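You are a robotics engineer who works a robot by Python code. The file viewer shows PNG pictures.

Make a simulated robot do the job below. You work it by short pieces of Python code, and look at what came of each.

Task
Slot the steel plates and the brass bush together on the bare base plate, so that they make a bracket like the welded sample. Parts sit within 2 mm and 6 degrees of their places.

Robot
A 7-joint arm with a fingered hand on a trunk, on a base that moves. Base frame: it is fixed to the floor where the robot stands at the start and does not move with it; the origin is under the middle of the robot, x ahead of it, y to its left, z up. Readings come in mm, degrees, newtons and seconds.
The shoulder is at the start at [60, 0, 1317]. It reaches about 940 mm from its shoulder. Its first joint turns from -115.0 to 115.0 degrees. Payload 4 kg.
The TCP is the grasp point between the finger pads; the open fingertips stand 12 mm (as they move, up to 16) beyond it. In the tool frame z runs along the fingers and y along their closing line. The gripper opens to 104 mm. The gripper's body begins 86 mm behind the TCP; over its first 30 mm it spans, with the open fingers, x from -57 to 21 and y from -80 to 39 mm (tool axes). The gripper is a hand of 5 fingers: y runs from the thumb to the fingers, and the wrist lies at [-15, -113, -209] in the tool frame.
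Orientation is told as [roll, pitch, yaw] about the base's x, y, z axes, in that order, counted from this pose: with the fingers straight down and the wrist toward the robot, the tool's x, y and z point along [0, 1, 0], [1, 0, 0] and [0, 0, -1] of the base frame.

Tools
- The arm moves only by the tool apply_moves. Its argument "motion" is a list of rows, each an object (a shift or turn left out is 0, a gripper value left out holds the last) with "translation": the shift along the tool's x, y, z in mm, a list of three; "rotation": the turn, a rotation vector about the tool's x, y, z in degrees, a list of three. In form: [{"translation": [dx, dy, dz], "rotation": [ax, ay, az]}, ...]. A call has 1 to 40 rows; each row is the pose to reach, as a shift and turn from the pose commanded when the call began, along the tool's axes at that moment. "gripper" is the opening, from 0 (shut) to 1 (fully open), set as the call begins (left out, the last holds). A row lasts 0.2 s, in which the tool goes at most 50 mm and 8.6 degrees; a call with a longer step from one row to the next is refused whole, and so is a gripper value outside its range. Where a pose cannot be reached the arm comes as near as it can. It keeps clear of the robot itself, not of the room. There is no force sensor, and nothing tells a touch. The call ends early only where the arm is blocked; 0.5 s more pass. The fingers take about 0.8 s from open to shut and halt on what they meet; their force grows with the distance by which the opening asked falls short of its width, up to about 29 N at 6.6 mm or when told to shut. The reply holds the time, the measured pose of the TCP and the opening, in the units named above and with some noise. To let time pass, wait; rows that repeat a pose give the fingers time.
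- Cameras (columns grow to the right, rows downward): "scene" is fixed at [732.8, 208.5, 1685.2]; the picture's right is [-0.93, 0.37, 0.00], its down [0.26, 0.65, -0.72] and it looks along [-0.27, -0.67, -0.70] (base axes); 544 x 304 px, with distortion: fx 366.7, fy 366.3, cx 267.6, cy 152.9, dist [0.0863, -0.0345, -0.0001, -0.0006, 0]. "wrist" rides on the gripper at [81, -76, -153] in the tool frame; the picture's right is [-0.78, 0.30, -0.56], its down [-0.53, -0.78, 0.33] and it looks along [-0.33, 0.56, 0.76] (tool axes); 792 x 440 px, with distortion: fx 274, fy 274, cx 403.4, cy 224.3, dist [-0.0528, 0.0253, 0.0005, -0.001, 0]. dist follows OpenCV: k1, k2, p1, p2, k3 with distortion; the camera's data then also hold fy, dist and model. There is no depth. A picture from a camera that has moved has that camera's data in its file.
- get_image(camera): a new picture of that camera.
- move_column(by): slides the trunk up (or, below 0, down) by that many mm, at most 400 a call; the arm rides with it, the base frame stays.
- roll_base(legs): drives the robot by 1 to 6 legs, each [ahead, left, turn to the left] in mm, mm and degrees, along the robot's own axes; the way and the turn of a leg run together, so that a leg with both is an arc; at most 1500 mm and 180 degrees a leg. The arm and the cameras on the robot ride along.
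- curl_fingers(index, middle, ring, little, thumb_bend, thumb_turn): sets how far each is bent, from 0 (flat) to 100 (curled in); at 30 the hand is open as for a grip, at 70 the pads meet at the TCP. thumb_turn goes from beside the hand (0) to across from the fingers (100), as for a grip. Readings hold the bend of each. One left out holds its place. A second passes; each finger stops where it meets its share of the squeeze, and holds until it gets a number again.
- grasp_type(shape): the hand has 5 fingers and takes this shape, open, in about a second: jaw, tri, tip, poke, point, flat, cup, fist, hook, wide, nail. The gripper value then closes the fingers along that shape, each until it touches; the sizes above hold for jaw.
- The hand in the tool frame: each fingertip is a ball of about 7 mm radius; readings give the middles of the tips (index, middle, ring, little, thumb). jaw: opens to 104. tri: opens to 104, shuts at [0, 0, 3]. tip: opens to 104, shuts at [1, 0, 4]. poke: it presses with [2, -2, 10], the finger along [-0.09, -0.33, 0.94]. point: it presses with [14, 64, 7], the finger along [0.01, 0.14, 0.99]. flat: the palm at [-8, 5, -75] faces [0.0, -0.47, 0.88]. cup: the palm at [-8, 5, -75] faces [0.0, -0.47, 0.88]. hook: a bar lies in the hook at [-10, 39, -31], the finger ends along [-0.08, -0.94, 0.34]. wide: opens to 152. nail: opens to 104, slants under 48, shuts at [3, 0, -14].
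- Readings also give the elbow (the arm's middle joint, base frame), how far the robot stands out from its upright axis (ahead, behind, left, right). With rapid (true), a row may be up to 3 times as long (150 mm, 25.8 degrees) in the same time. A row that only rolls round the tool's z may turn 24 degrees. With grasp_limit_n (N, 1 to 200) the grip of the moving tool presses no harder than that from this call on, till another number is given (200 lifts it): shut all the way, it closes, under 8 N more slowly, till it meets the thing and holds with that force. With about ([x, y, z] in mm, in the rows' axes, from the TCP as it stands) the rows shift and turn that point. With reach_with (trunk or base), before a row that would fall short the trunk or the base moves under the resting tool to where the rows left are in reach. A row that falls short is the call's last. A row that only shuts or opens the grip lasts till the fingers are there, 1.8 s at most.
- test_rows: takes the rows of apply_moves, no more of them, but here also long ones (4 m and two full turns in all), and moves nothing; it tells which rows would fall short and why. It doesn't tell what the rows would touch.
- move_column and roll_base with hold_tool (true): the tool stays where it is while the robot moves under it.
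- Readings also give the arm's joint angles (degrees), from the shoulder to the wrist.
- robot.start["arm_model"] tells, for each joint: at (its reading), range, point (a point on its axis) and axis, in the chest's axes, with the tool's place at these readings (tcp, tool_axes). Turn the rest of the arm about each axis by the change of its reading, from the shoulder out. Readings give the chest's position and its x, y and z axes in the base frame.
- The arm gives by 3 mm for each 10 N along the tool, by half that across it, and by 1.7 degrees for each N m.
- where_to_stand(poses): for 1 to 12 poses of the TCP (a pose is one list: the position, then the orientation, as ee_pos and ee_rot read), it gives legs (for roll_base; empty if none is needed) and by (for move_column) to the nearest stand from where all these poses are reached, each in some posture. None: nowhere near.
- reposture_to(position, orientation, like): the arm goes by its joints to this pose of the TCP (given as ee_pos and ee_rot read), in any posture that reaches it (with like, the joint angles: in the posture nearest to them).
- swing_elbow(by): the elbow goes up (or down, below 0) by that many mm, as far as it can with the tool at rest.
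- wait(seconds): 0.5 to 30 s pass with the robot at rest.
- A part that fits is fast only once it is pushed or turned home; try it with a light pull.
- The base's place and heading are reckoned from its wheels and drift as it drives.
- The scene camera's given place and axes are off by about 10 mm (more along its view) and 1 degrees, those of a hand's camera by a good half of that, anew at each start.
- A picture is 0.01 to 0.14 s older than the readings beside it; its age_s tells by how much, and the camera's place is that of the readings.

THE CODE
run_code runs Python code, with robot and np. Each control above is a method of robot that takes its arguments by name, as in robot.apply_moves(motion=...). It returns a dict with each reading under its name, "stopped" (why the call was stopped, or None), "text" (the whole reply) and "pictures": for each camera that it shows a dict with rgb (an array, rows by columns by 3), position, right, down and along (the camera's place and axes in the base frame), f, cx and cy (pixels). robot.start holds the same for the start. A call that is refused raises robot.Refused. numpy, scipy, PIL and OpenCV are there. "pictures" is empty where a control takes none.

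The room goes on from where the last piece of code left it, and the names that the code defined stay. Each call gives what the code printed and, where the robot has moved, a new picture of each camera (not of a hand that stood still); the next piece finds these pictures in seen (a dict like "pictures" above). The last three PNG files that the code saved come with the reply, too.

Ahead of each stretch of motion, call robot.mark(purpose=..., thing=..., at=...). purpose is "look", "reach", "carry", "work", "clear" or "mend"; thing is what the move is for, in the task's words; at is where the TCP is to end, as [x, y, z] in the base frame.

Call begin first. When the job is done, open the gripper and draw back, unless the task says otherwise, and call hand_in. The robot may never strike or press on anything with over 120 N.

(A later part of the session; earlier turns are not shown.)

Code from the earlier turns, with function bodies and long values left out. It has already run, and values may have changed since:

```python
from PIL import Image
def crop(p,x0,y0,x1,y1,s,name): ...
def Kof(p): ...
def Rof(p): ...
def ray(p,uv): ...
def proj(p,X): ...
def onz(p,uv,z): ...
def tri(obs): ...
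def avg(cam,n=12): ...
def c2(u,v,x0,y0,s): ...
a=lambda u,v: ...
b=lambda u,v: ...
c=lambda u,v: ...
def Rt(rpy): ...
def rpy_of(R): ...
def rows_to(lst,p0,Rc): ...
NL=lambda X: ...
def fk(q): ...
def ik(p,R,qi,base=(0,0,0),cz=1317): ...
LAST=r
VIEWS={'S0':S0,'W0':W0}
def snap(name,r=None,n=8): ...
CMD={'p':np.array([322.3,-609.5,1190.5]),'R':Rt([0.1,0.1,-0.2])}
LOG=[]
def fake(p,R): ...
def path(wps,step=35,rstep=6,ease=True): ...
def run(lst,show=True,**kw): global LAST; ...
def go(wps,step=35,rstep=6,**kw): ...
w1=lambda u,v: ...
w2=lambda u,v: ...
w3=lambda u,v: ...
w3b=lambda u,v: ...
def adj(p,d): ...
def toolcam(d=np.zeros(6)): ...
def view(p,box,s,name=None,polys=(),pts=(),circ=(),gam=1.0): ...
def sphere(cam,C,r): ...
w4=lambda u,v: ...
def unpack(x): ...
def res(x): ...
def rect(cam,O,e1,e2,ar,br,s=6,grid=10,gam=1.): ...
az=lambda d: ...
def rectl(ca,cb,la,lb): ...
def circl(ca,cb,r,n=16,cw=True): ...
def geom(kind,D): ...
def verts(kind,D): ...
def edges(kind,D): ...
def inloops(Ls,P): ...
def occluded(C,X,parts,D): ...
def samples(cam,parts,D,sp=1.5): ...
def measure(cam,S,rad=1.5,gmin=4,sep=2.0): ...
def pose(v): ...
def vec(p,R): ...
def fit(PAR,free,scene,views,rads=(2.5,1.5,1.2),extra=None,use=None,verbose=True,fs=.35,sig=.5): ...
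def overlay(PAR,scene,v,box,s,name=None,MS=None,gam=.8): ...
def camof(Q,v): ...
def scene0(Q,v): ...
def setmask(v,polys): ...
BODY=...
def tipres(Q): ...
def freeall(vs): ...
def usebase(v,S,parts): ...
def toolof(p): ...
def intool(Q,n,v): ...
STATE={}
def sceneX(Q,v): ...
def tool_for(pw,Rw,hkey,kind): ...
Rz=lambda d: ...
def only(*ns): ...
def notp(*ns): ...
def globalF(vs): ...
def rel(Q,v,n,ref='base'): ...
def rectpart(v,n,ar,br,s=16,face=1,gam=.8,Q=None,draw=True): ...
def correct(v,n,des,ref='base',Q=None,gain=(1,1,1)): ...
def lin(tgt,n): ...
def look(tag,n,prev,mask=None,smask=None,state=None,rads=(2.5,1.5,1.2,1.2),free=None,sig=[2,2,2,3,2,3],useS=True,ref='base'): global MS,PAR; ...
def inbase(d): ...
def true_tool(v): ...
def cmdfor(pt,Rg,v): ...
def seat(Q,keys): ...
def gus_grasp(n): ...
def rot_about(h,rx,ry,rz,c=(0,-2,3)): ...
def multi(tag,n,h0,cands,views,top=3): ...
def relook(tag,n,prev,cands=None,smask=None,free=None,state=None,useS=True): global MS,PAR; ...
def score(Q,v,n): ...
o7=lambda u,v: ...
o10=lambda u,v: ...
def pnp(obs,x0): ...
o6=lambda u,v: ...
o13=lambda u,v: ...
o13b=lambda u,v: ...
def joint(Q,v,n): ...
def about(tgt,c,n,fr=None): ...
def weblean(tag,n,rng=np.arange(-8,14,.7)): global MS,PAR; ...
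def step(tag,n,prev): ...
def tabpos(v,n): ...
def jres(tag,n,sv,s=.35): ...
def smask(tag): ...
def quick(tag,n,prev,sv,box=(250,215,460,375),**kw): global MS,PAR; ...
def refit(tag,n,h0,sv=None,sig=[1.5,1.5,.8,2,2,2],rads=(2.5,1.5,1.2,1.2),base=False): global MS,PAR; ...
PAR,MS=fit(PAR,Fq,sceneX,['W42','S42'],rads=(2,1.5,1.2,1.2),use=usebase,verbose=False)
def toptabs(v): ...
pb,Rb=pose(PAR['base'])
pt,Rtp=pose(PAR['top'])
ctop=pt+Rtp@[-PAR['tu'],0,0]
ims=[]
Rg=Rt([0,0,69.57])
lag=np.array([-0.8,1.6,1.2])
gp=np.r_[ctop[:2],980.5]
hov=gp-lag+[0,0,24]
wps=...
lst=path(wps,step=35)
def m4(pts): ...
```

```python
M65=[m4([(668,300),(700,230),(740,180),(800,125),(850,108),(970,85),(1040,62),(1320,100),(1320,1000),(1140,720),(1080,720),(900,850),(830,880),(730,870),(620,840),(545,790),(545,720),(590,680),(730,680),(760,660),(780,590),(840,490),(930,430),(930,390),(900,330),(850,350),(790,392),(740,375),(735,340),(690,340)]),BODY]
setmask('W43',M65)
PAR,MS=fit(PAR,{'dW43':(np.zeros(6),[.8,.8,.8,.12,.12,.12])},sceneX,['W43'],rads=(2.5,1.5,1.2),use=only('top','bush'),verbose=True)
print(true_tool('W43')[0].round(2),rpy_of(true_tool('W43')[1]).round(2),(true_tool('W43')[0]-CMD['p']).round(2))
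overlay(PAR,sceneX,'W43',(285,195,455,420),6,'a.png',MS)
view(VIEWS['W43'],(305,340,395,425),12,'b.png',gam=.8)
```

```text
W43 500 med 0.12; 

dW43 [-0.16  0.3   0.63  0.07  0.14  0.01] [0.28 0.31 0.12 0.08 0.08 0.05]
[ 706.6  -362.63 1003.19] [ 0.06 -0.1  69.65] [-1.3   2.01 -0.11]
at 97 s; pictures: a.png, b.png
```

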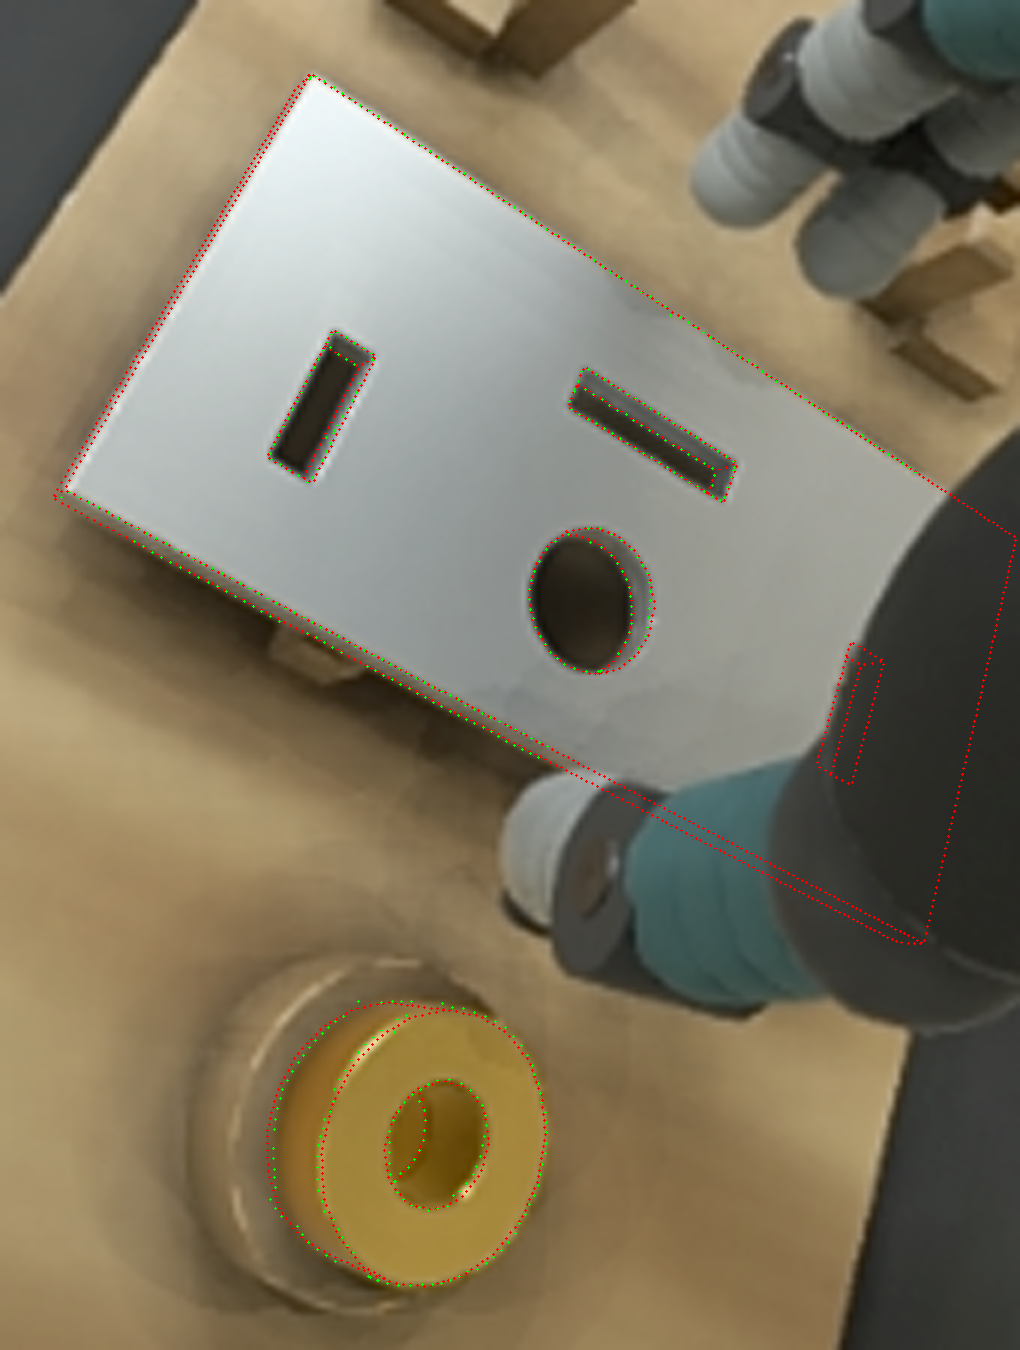

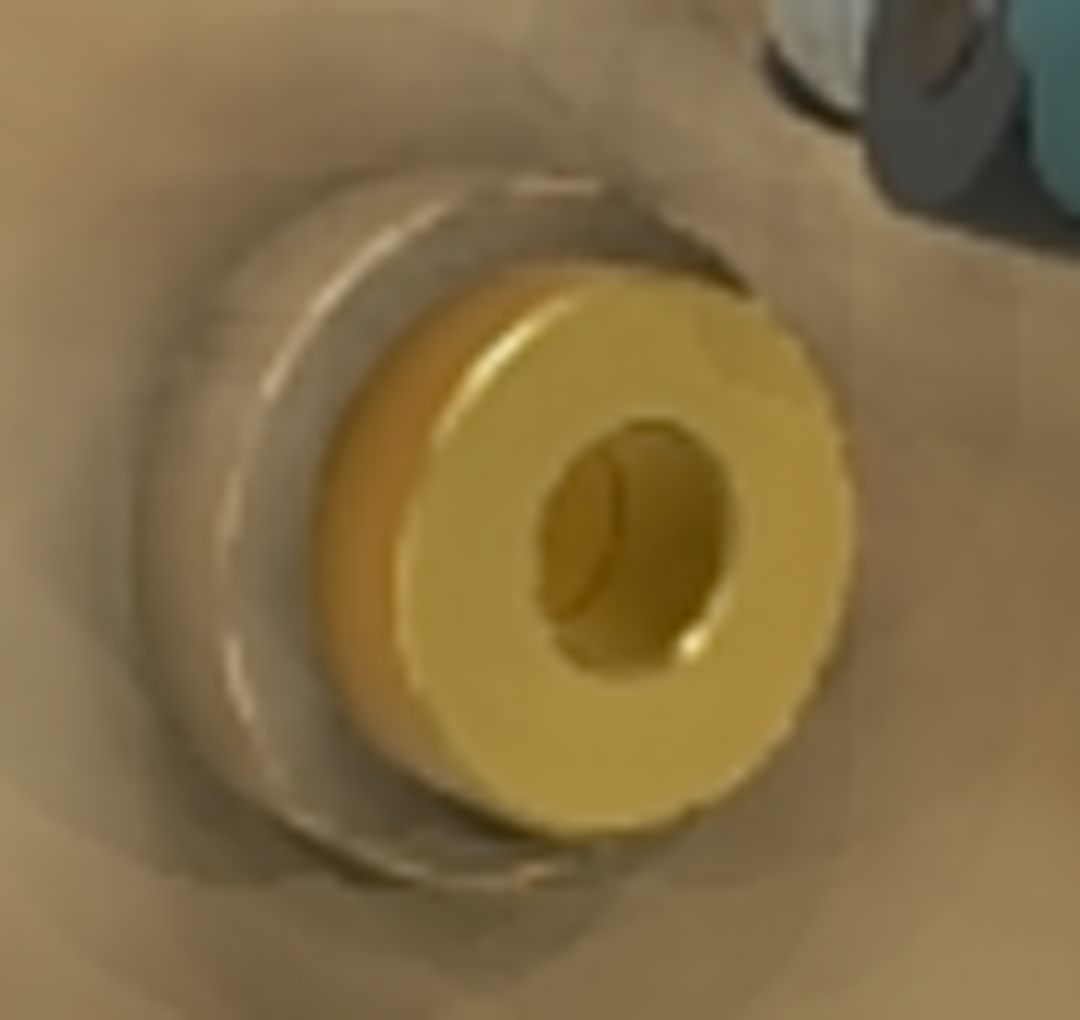

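```python
gp=np.r_[ctop[:2],980.2]+0.6*Rg[:,1]
tgt=cmdfor(gp,Rg,'W43');print(tgt[0])
run(about(tgt,CMD['p'],3,fr=[.5,.85,1.]))
if abs(LAST['ee_pos'][2]-CMD['p'][2])<3:
    run([(CMD['p'],CMD['R'])],gripper=0.0)
w,s=snap('44');PAR['dW44']=np.zeros(6);STATE['44']=dict(STATE['42']);smask('44')
view(VIEWS['W44'],(230,150,560,400),4,'a.png',gam=.8)
print(LAST['fingertips'])
```

```text
[ 708.607 -364.501  980.314]
3 rows; stopped None | cmd [ 708.6 -364.5  980.3] [-0.1  0.1 69.5] | meas [707.8, -363.8, 981.5] [0.1, 0.0, 69.8] | w 66.0 [44.0, 44.0, 95.0, 96.0, 45.0, 99.0]
1 rows; stopped None | cmd [ 708.6 -364.5  980.3] [-0.1  0.1 69.5] | meas [707.6, -364.2, 982.0] [0.1, 0.0, 69.8] | w 5.8 [73.0, 71.0, 100.0, 100.0, 70.0, 100.0]
[[7.6, 0.4, -1.6], [-10.1, 7.7, 1.4], [-25.1, -5.7, -65.4], [-37.3, -6.1, -71.2], [-0.1, 3.5, -2.9]]
at 101 s; pictures: scene, wrist, a.png
```

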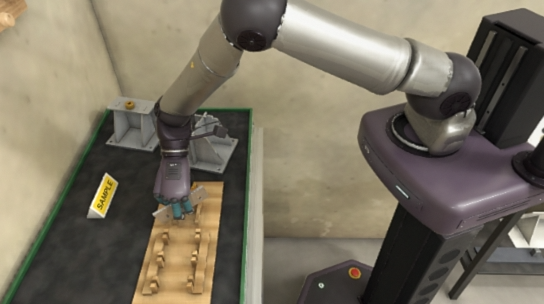

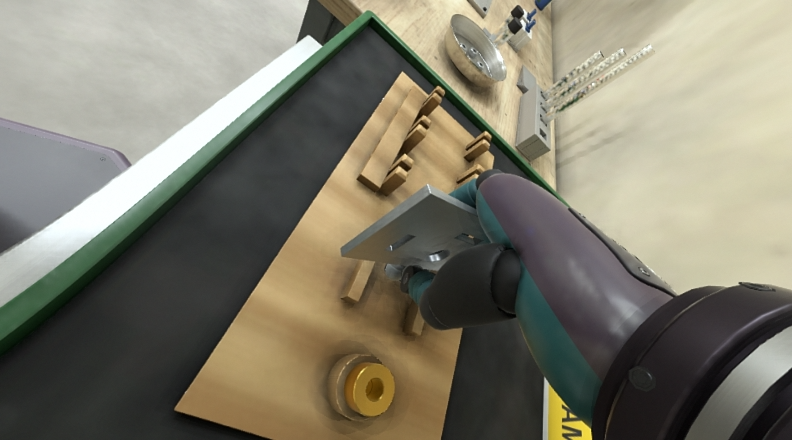

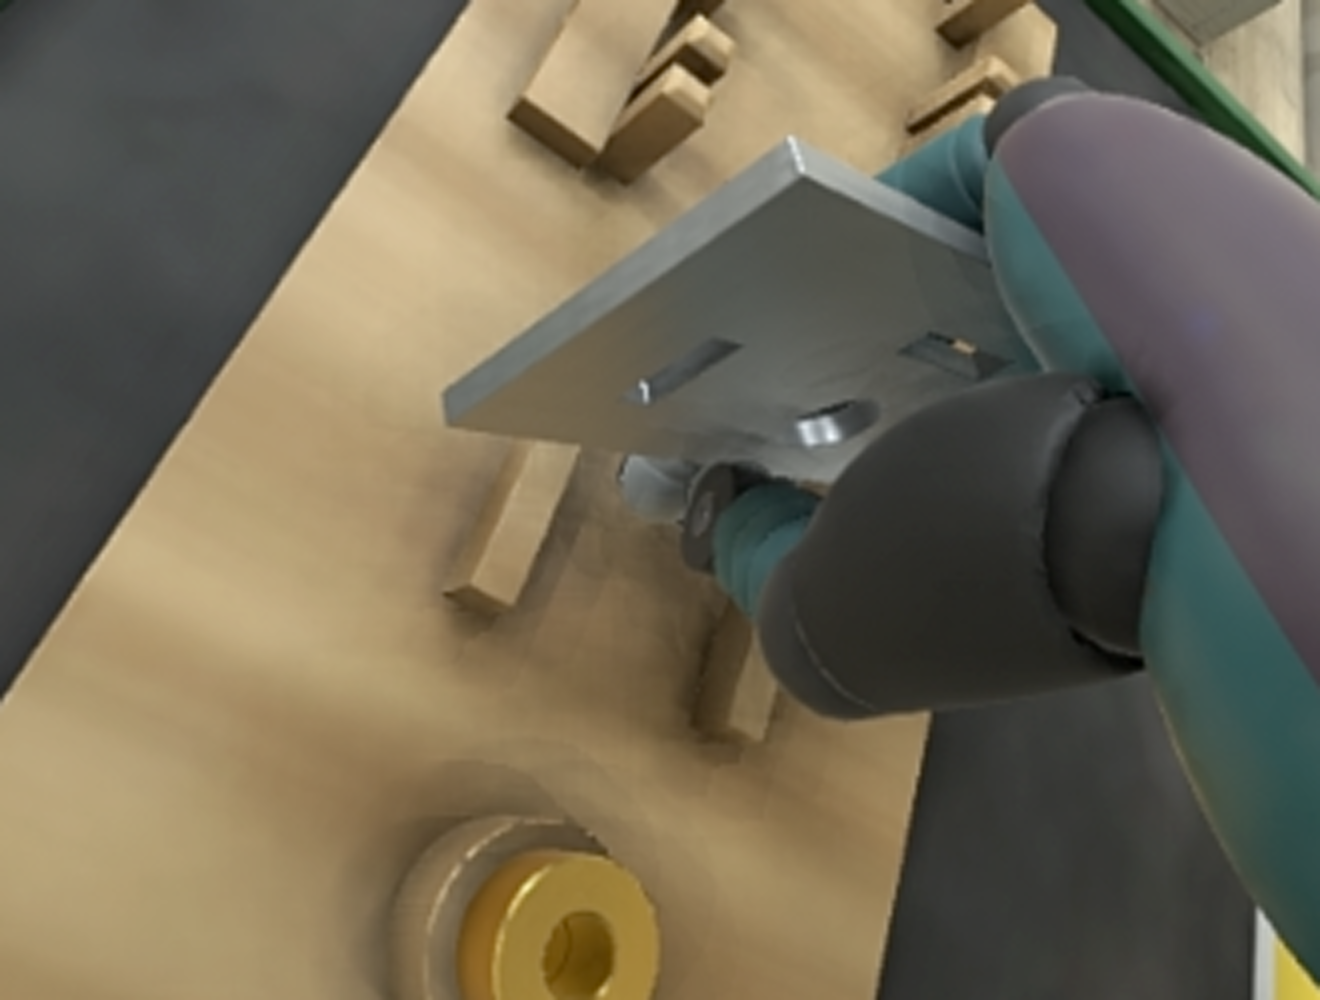

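```python
k=lambda u,v:np.array(c2(u,v,230,150,4))
obs=[('W44',np.array([16.9,60.15,5]),k(800,176)),('W44',np.array([-40.94,60.15,5]),k(448,425)),('W44',np.array([16.9,60.15,0]),k(792,137)),('W44',np.array([-40.94,60.15,0]),k(445,392)),('W44',np.array([-22.97,0,5]),k(835,420)),('W44',np.array([-18.96,40.13,5]),k(682,371)),('W44',np.array([0,0,5]),k(955,355))]
x=pnp(obs,PAR['top']+[0,0,25,20,-50,0]);print(x.round(1))
PAR['top44']=x;STATE['44']['top']='top44'
M44=[m4([(880,180),(980,110),(1040,62),(1320,100),(1320,1000),(1140,720),(920,720),(830,730),(750,630),(680,560),(610,500),(615,455),(720,455),(820,475),(860,420),(960,370),(1030,365),(980,260)]),BODY];setmask('W44',M44)
PAR,MS=fit(PAR,{'top44':(None,[3,3,3,5,5,5]),'dW44':(np.zeros(6),[.8,.8,.8,.12,.12,.12])},sceneX,['W44'],rads=(2.5,1.5,1.2),use=only('top','bush'))
p,R=true_tool('W44');q,S_=pose(PAR['top44'])
print('plate axes in tool',(R.T@S_).round(2))
for l in ([16.9,60,2.5],[16.9,0,2.5],[16.9,-60,2.5],[-41,60,2.5],[-41,0,2.5],[-41,-60,2.5],[-12,0,2.5]): print(l,'tool',(R.T@(q+S_@l-p)).round(1),'world',(q+S_@l).round(1))
overlay(PAR,sceneX,'W44',(300,160,520,360),6,'a.png',MS)
overlay(PAR,sceneX,'S44',(135,160,235,250),12,'b.png',None)
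view(VIEWS['S44'],(135,160,235,250),12,'c.png',gam=.8)
print(LAST['text'])
```

```text
[ 0.8  0.2  0.5  0.2 -0.9 -0.1 -0.2 -0.5 -0.2  0.3 -0.3  0.1  0.3 -0.2]
[ 718.2 -346.  1029.7   51.7  -71.    47.4]
W44 443 med 0.23; 

top44 [ 718.33 -346.   1029.49   51.16  -70.48   47.47] [0.35 0.21 0.61 0.41 0.29 0.4 ]
dW44 [ 0.13 -0.25  0.86  0.06  0.01  0.01] [0.31 0.36 0.41 0.11 0.11 0.12]
plate axes in tool [[-0.12  0.86 -0.5 ]
 [ 0.31 -0.44 -0.84]
 [-0.94 -0.26 -0.21]]
[16.9, 60, 2.5] tool [ 44.8  -3.6 -82. ] world [ 665.1 -351.3 1061.6]
[16.9, 0, 2.5] tool [ -6.7  23.  -66.6] world [ 722.6 -344.2 1045.9]
[16.9, -60, 2.5] tool [-58.2  49.6 -51.2] world [ 780.1 -337.2 1030.3]
[-41, 60, 2.5] tool [ 52.  -21.4 -27.4] world [ 652.  -365.5 1007. ]
[-41, 0, 2.5] tool [  0.4   5.2 -12. ] world [ 709.5 -358.5  991.4]
[-41, -60, 2.5] tool [-51.1  31.8   3.4] world [ 767.  -351.5  975.8]
[-12, 0, 2.5] tool [ -3.1  14.1 -39.4] world [ 716.1 -351.4 1018.7]
clock: 100.5
ee_pos: [707.6, -364.2, 982.0]
ee_rot: [0.1, 0.0, 69.8]
gripper_width: 5.8
shape: tri
bend: [73.0, 71.0, 100.0, 100.0, 70.0, 100.0]
fingertips: [[7.6, 0.4, -1.6], [-10.1, 7.7, 1.4], [-25.1, -5.7, -65.4], [-37.3, -6.1, -71.2], [-0.1, 3.5, -2.9]]
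joint angles: [15.3, 66.4, -25.1, 81.3, -111.2, -67.6, 35.0]
elbow: [551.4, -287.9, 1460.9]
joints allow a turn about the tool's z of: [290.0, -250.0]
trunk travel left (down, up): [-897.0, 93.0]
robot x, y, heading: [182.1, -202.0, -0.2]
stands out: [592.0, 276.0, 276.0, 331.0]
chest position: [183.6, -202.0, 1317.7]
chest axes: [[1.0, -0.0017, -0.002], [0.0017, 1.0, 0.0002], [0.002, -0.0002, 1.0]]
at 101 s; pictures: a.png, b.png, c.png
```

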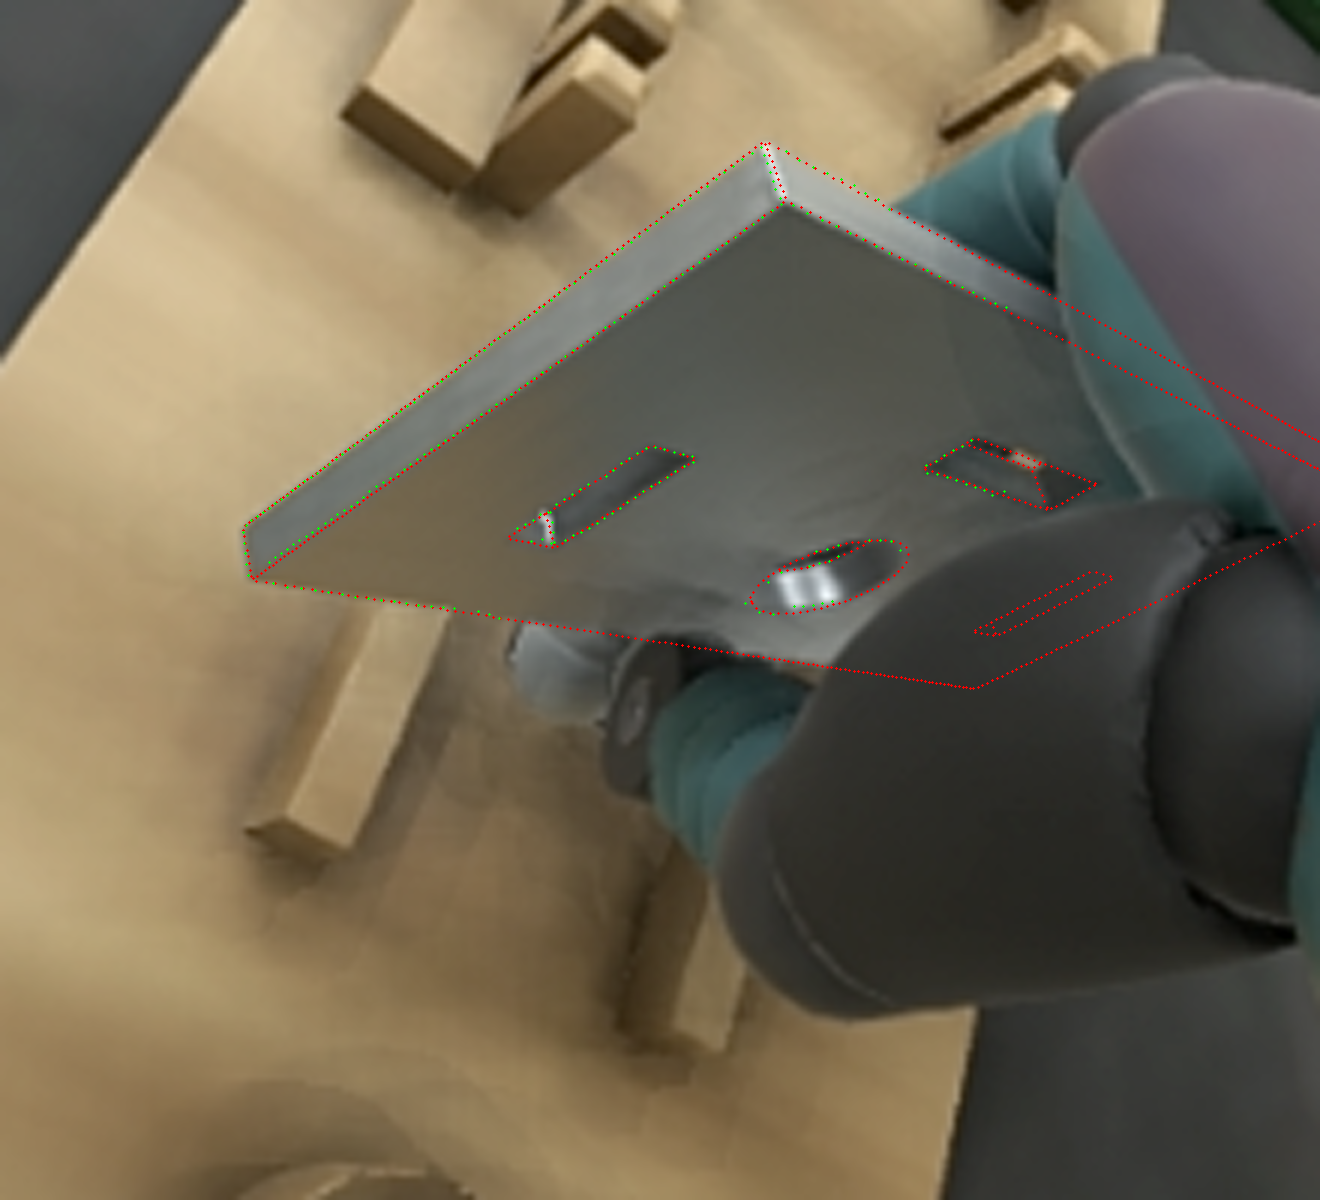

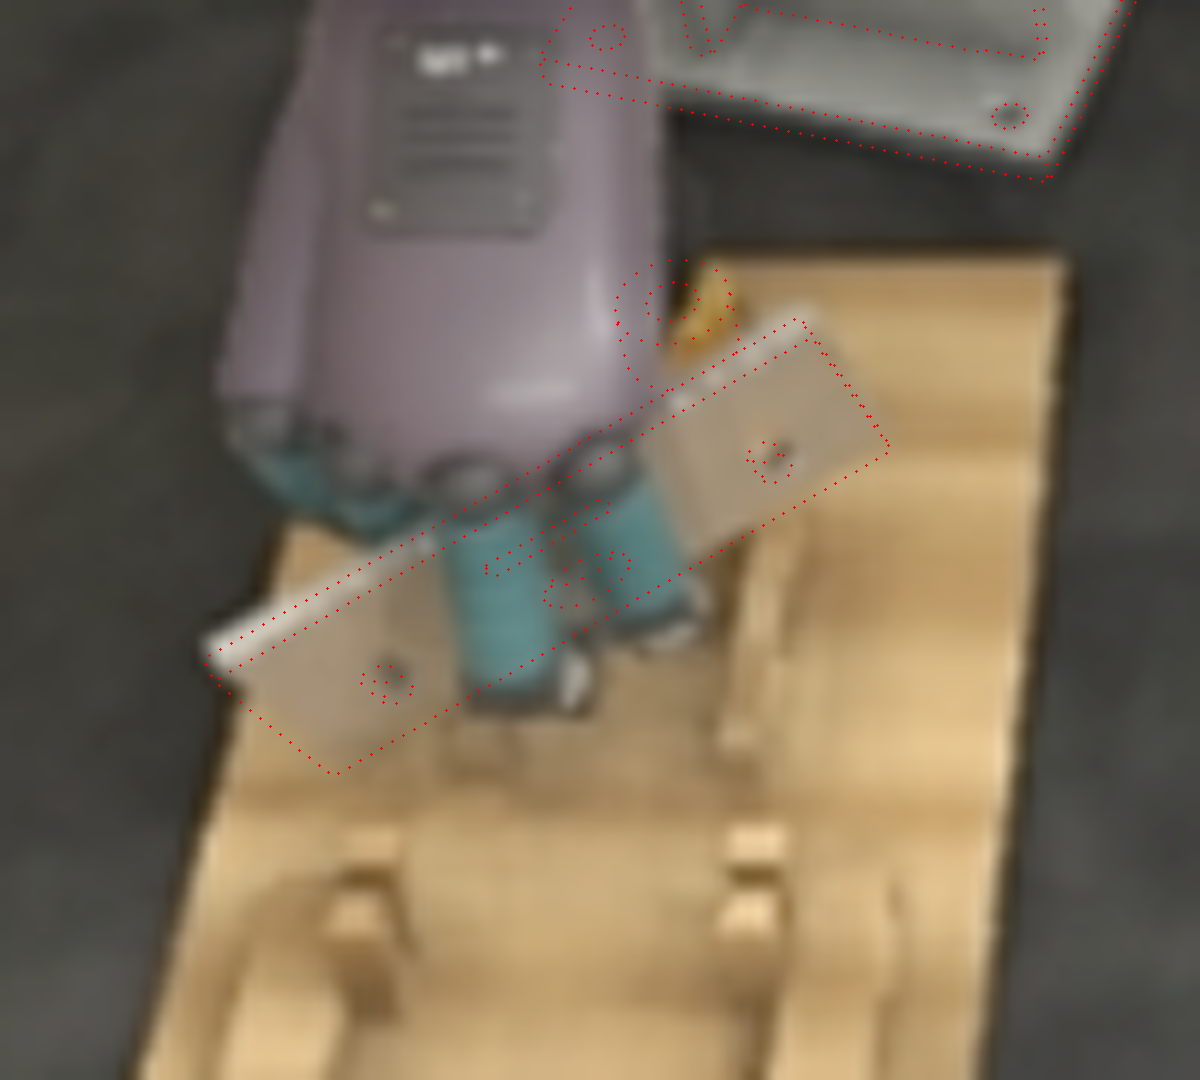

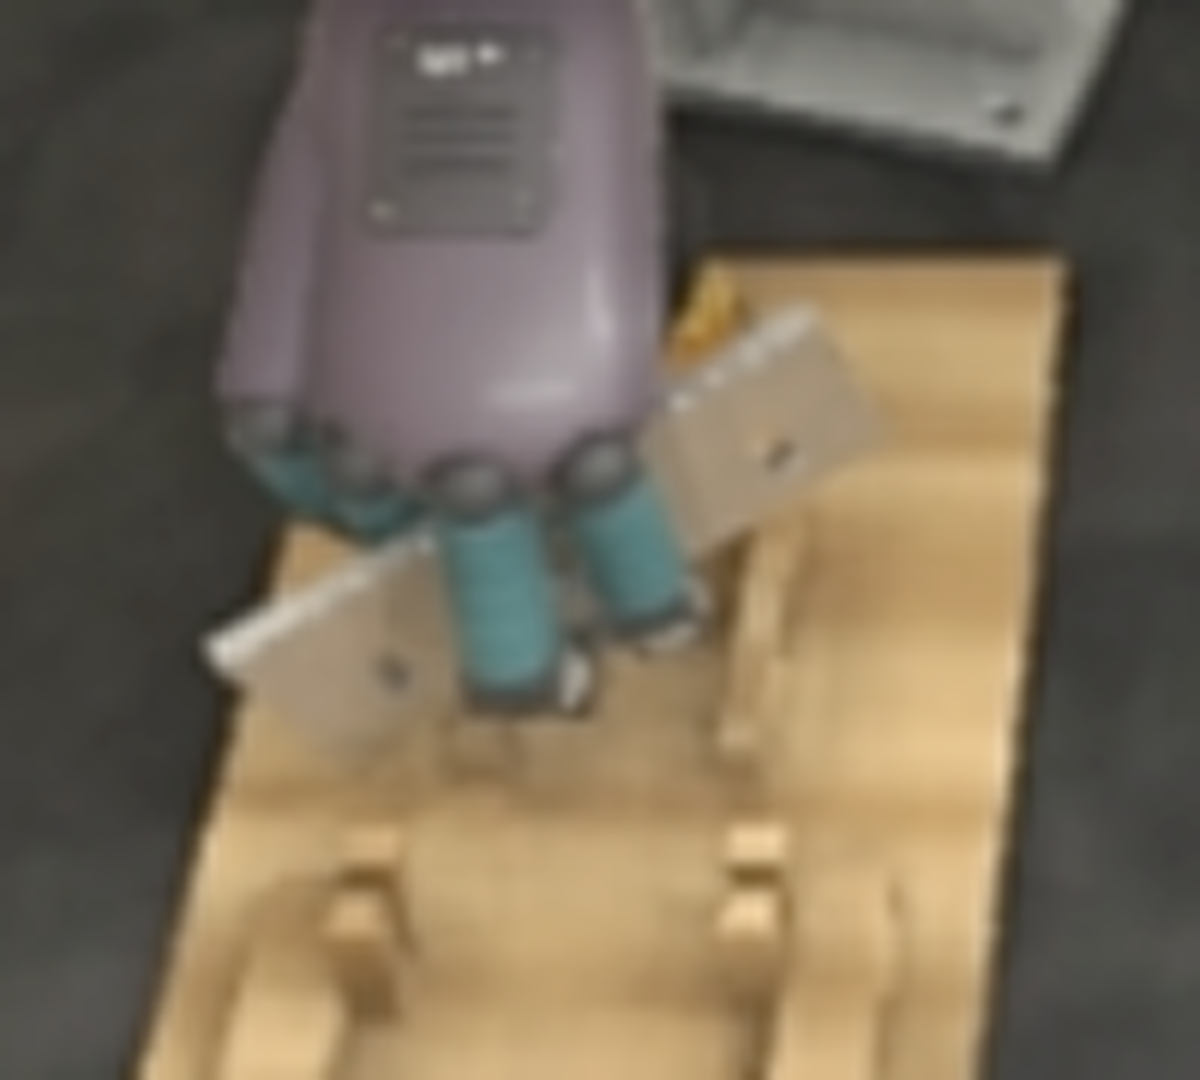

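```python
def intoolplane(v,uv,x):
    cam=camof(PAR,v);p,R=true_tool(v);o=R.T@(cam['position']-p);d=R.T@ray(cam,uv);return o+d*(x-o[0])/d[0]
view(VIEWS['W43'],(390,160,500,260),11,'a.png',gam=.7)
view(VIEWS['W43'],(355,300,465,380),11,'b.png',gam=.7)
for nm,uv,x in(('itip',k(715,293),8.4),('iDIP',k(738,228),16),('iPIP',k(820,160),18),('mtip',k(788,340),-9.4),('rPIP',k(965,400),-19),('ttip',k(597,735),0),('tIP',k(615,765),10)):
    print(nm,intoolplane('W43',uv,x).round(1))
cam=camof(PAR,'W44');O=ctop.copy();O[2]=977.45
Image.fromarray(rect(cam,O,-Rtp[:,1],Rtp[:,0],(-70,70),(-90,80),s=6,gam=.8)).save('c.png')
```

```text
itip [ 8.4 42.3  4.5]
iDIP [ 16.   45.2 -11.6]
iPIP [ 18.   45.6 -36.7]
mtip [-9.4 42.2  3.2]
rPIP [-19.   20.  -39.9]
ttip [  0.  -40.3   5.6]
tIP [ 10.  -49.1 -21.9]
at 101 s; pictures: a.png, b.png, c.png
```

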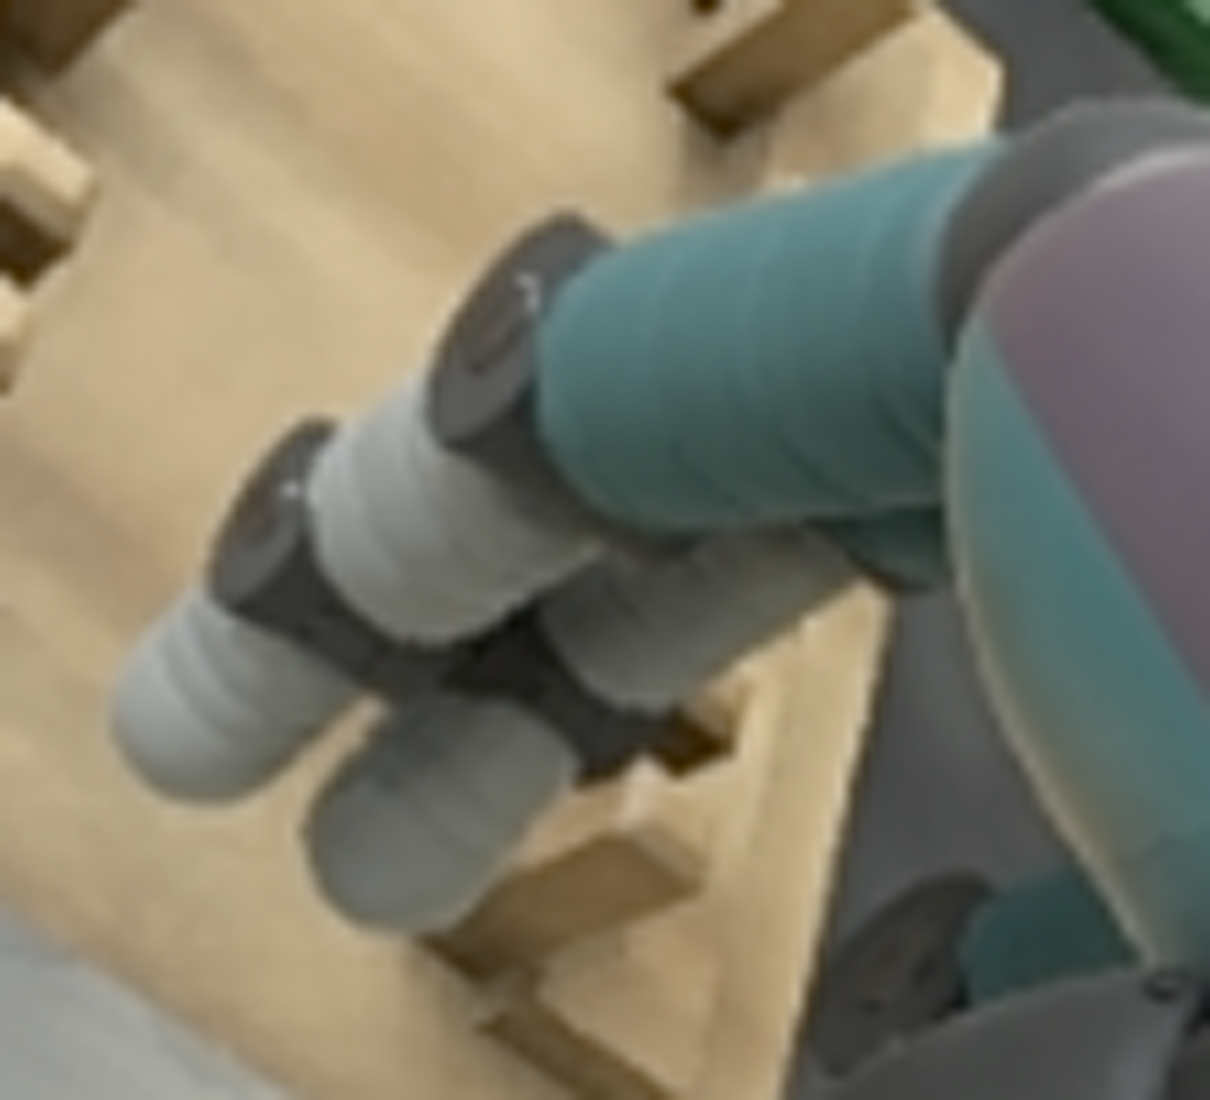

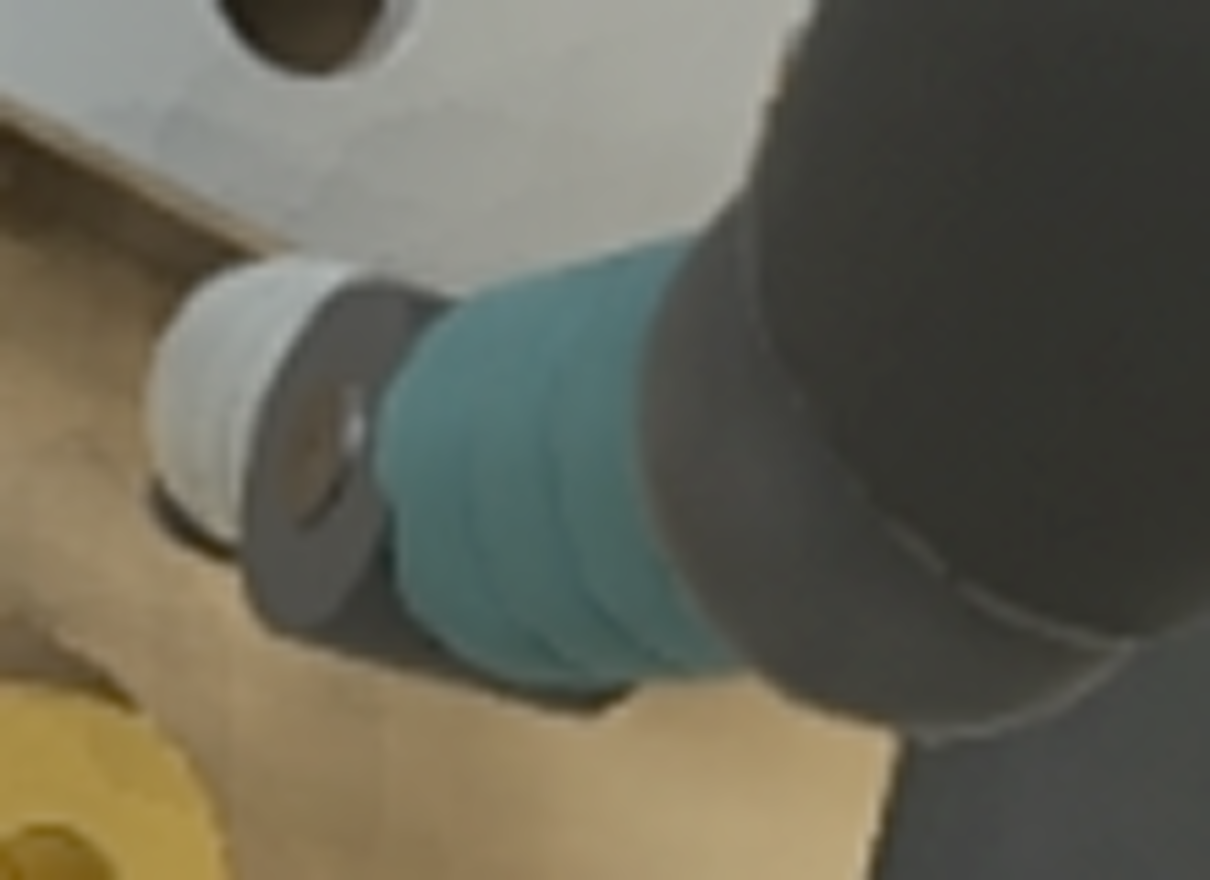

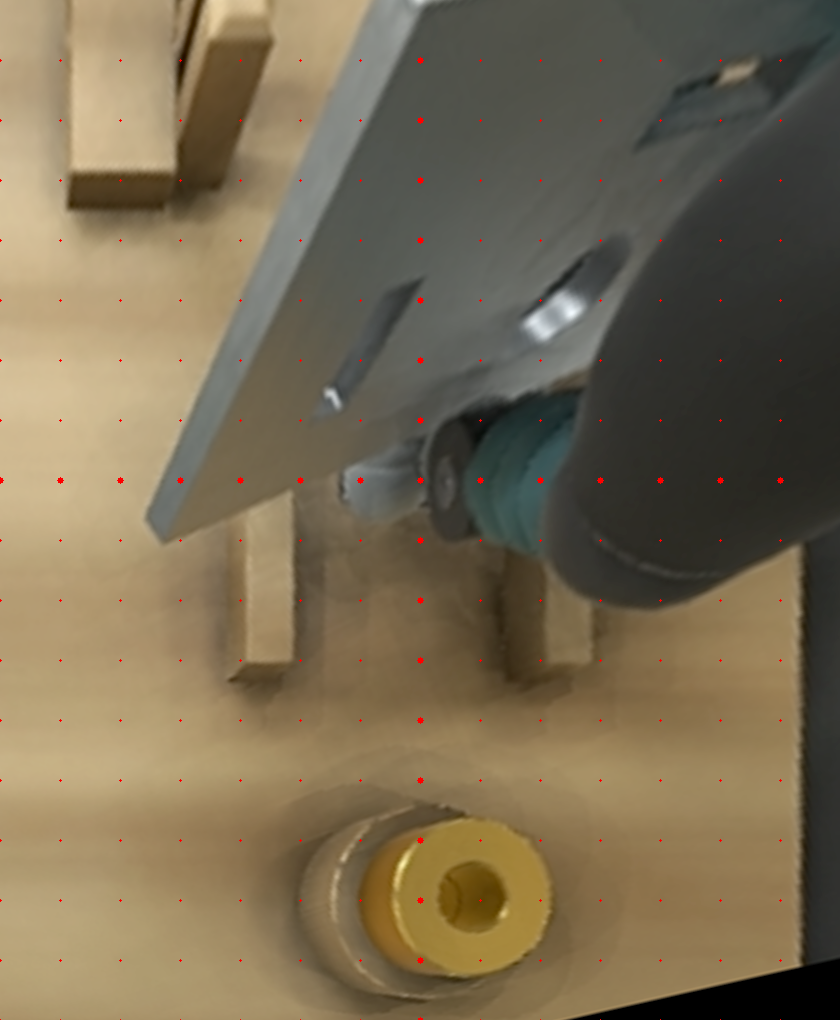

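```python
XR=Rg[:,0].copy();YR=Rg[:,1].copy();CR0=np.r_[ctop[:2],0.]
def rackpose(x,y,z,dyaw): return CR0+x*XR+y*YR+[0,0,z],Rt([0,0,69.57-dyaw])
def inrack(P): d=np.array(P)-CR0;return np.array([d@XR,d@YR,d[2]])
print(inrack(true_tool('W44')[0]).round(1))
tgt=cmdfor(*rackpose(3,-15,978.7,26),'W44')
robot.mark(purpose="mend",thing="top plate",at=tgt[0].round(1).tolist())
run(about(tgt,CMD['p'],7,fr=[.08,.24,.42,.6,.78,.93,1]))
w,s=snap('45');PAR['dW45']=np.zeros(6);STATE['45']=dict(STATE['42']);STATE['45']['top']='top45';smask('45');setmask('W45',M44)
p4,R4=true_tool('W44');p5,R5=true_tool('W45');q,S_=pose(PAR['top44']);PAR['top45']=vec(p5+R5@R4.T@(q-p4),R5@R4.T@S_)
PAR,MS=fit(PAR,{'top45':(None,[3,3,3,5,5,5]),'dW45':(np.zeros(6),[.8,.8,.8,.12,.12,.12])},sceneX,['W45'],rads=(3,2,1.2),use=only('top','bush'))
def plate_report(key,v):
    q,S_=pose(PAR[key]);print('tcp',inrack(true_tool(v)[0]).round(1))
    for l in ([16.9,60,0],[16.9,-60,0],[-41,60,0],[-41,25,0],[-41,-25,0],[-41,-60,0],[-12,0,2.5]): print(l,inrack(q+S_@l).round(1))
plate_report('top45','W45');print(LAST['fingertips'])
overlay(PAR,sceneX,'W45',(270,140,520,400),5,'a.png',MS)
```

```text
[ -1.1  -0.1 979.4]
7 rows; stopped None | cmd [ 699.6 -377.   979.6] [-0.2 -0.  43.4] | meas [698.4, -377.5, 981.8] [-0.2, 0.3, 43.4] | w 2.9 [73.0, 71.0, 100.0, 100.0, 72.0, 100.0]
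W45 385 med 0.18; 

top45 [ 715.08 -364.11 1030.89   55.45  -70.58   18.82] [0.4  0.25 0.64 0.41 0.28 0.4 ]
dW45 [ 0.06  0.48 -0.51 -0.07  0.02 -0.02] [0.34 0.41 0.53 0.11 0.11 0.12]
tcp [  3.6 -14.5 980.5]
[16.9, 60, 0] [  45.4    2.2 1063.3]
[16.9, -60, 0] [ -69.8    8.5 1030.4]
[-41, 60, 0] [  60.3  -10.  1008.7]
[-41, 25, 0] [ 26.7  -8.1 999.1]
[-41, -25, 0] [-21.3  -5.5 985.4]
[-41, -60, 0] [-54.9  -3.7 975.8]
[-12, 0, 2.5] [  -5.    -3.2 1020. ]
[[8.1, -1.5, 0.0], [-8.0, 5.9, 0.7], [-25.1, -5.7, -65.4], [-37.3, -6.1, -71.2], [-0.2, 2.7, -2.0]]
at 102 s; pictures: scene, wrist, a.png
```

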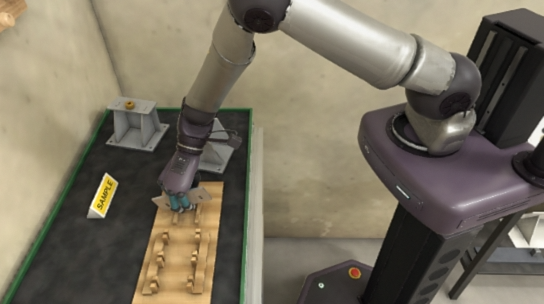

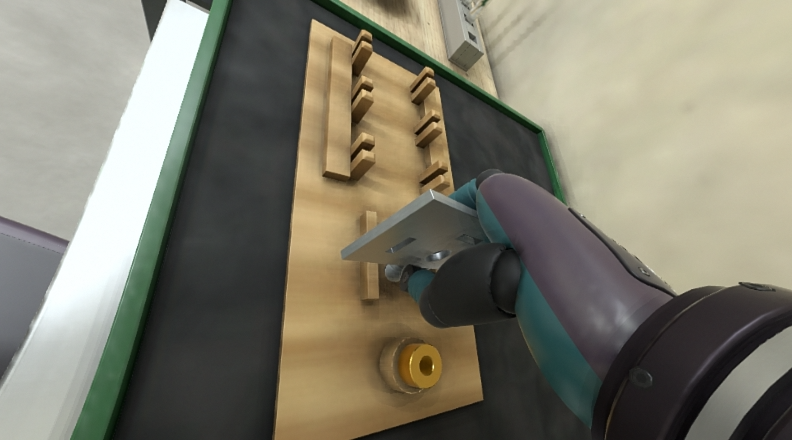

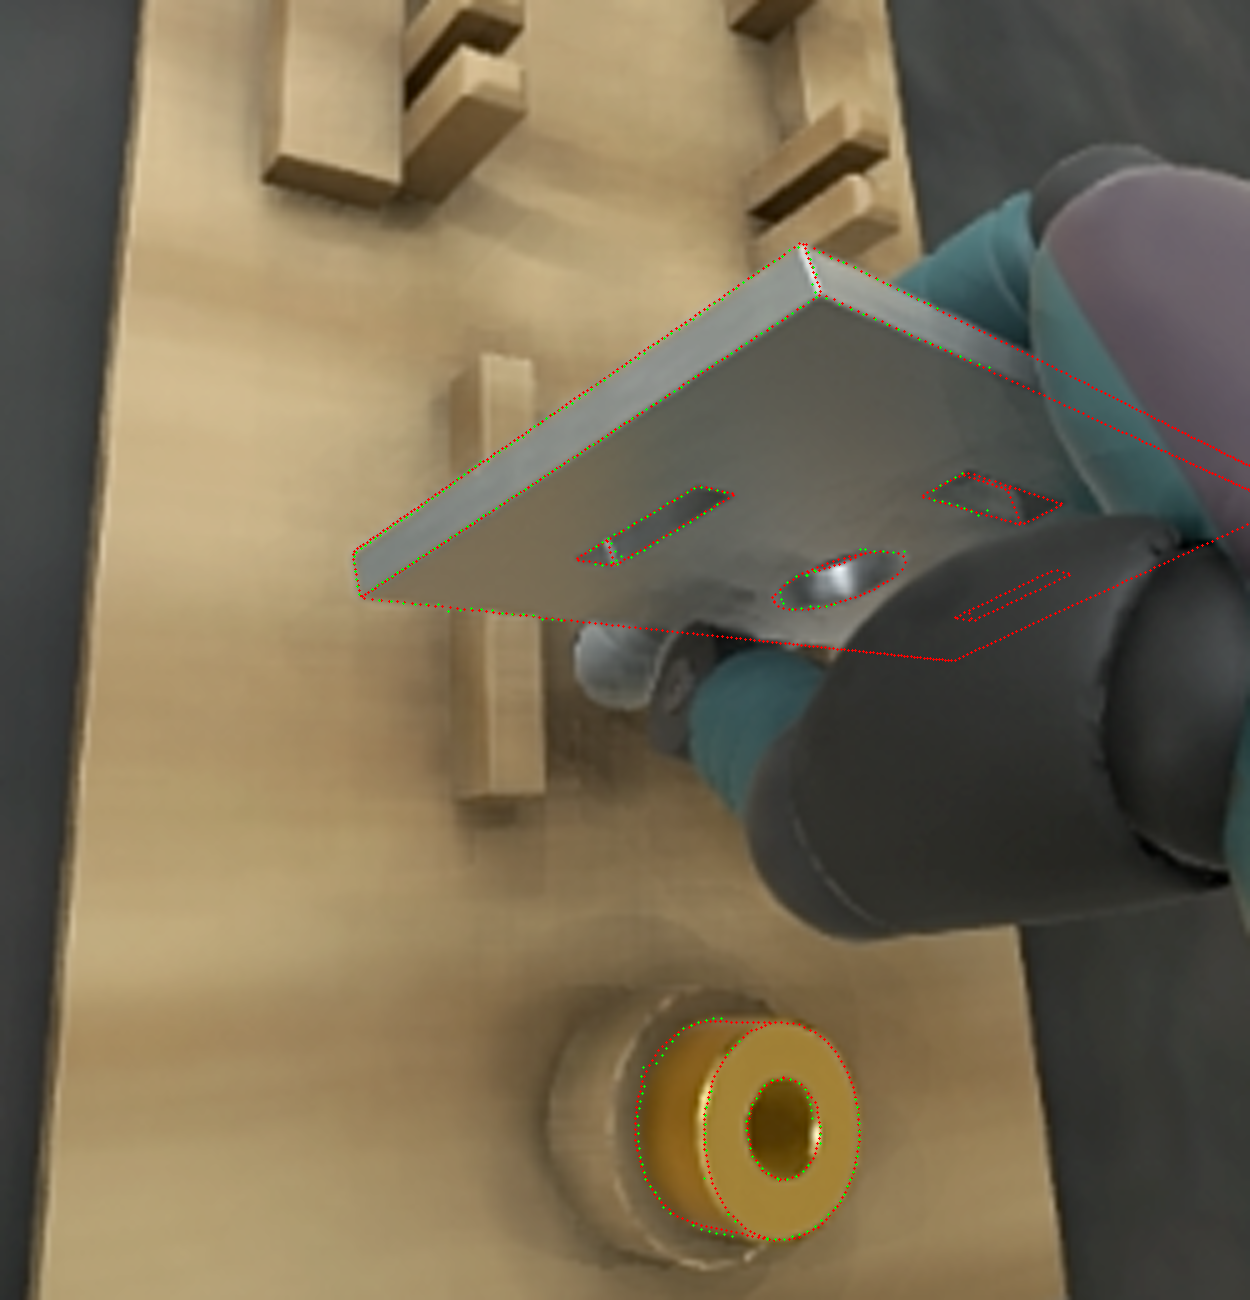

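```python
tgt=(CMD['p']-1.5*YR-[0,0,1.5],CMD['R'])
run([tgt,tgt],gripper=0.125)
w,s=snap('46');PAR['dW46']=np.zeros(6);STATE['46']=dict(STATE['42']);STATE['46']['top']='top46';smask('46');PAR['top46']=PAR['top45'].copy()
print(LAST['fingertips'])
view(VIEWS['W46'],(270,140,520,400),5,'a.png',gam=.8)
view(VIEWS['S46'],(135,160,235,250),10,'b.png',gam=.8)
```

```text
2 rows; stopped None | cmd [ 699.1 -378.4  978.1] [-0.2 -0.  43.4] | meas [700.0, -377.4, 981.1] [-0.2, 0.3, 43.4] | w 11.9 [72.0, 67.0, 100.0, 100.0, 66.0, 100.0]
[[9.3, 5.1, 1.4], [-7.8, 12.4, 2.6], [-25.1, -5.7, -65.4], [-37.3, -6.1, -71.2], [-1.7, -2.3, -0.6]]
at 103 s; pictures: scene, wrist, a.png, b.png
```

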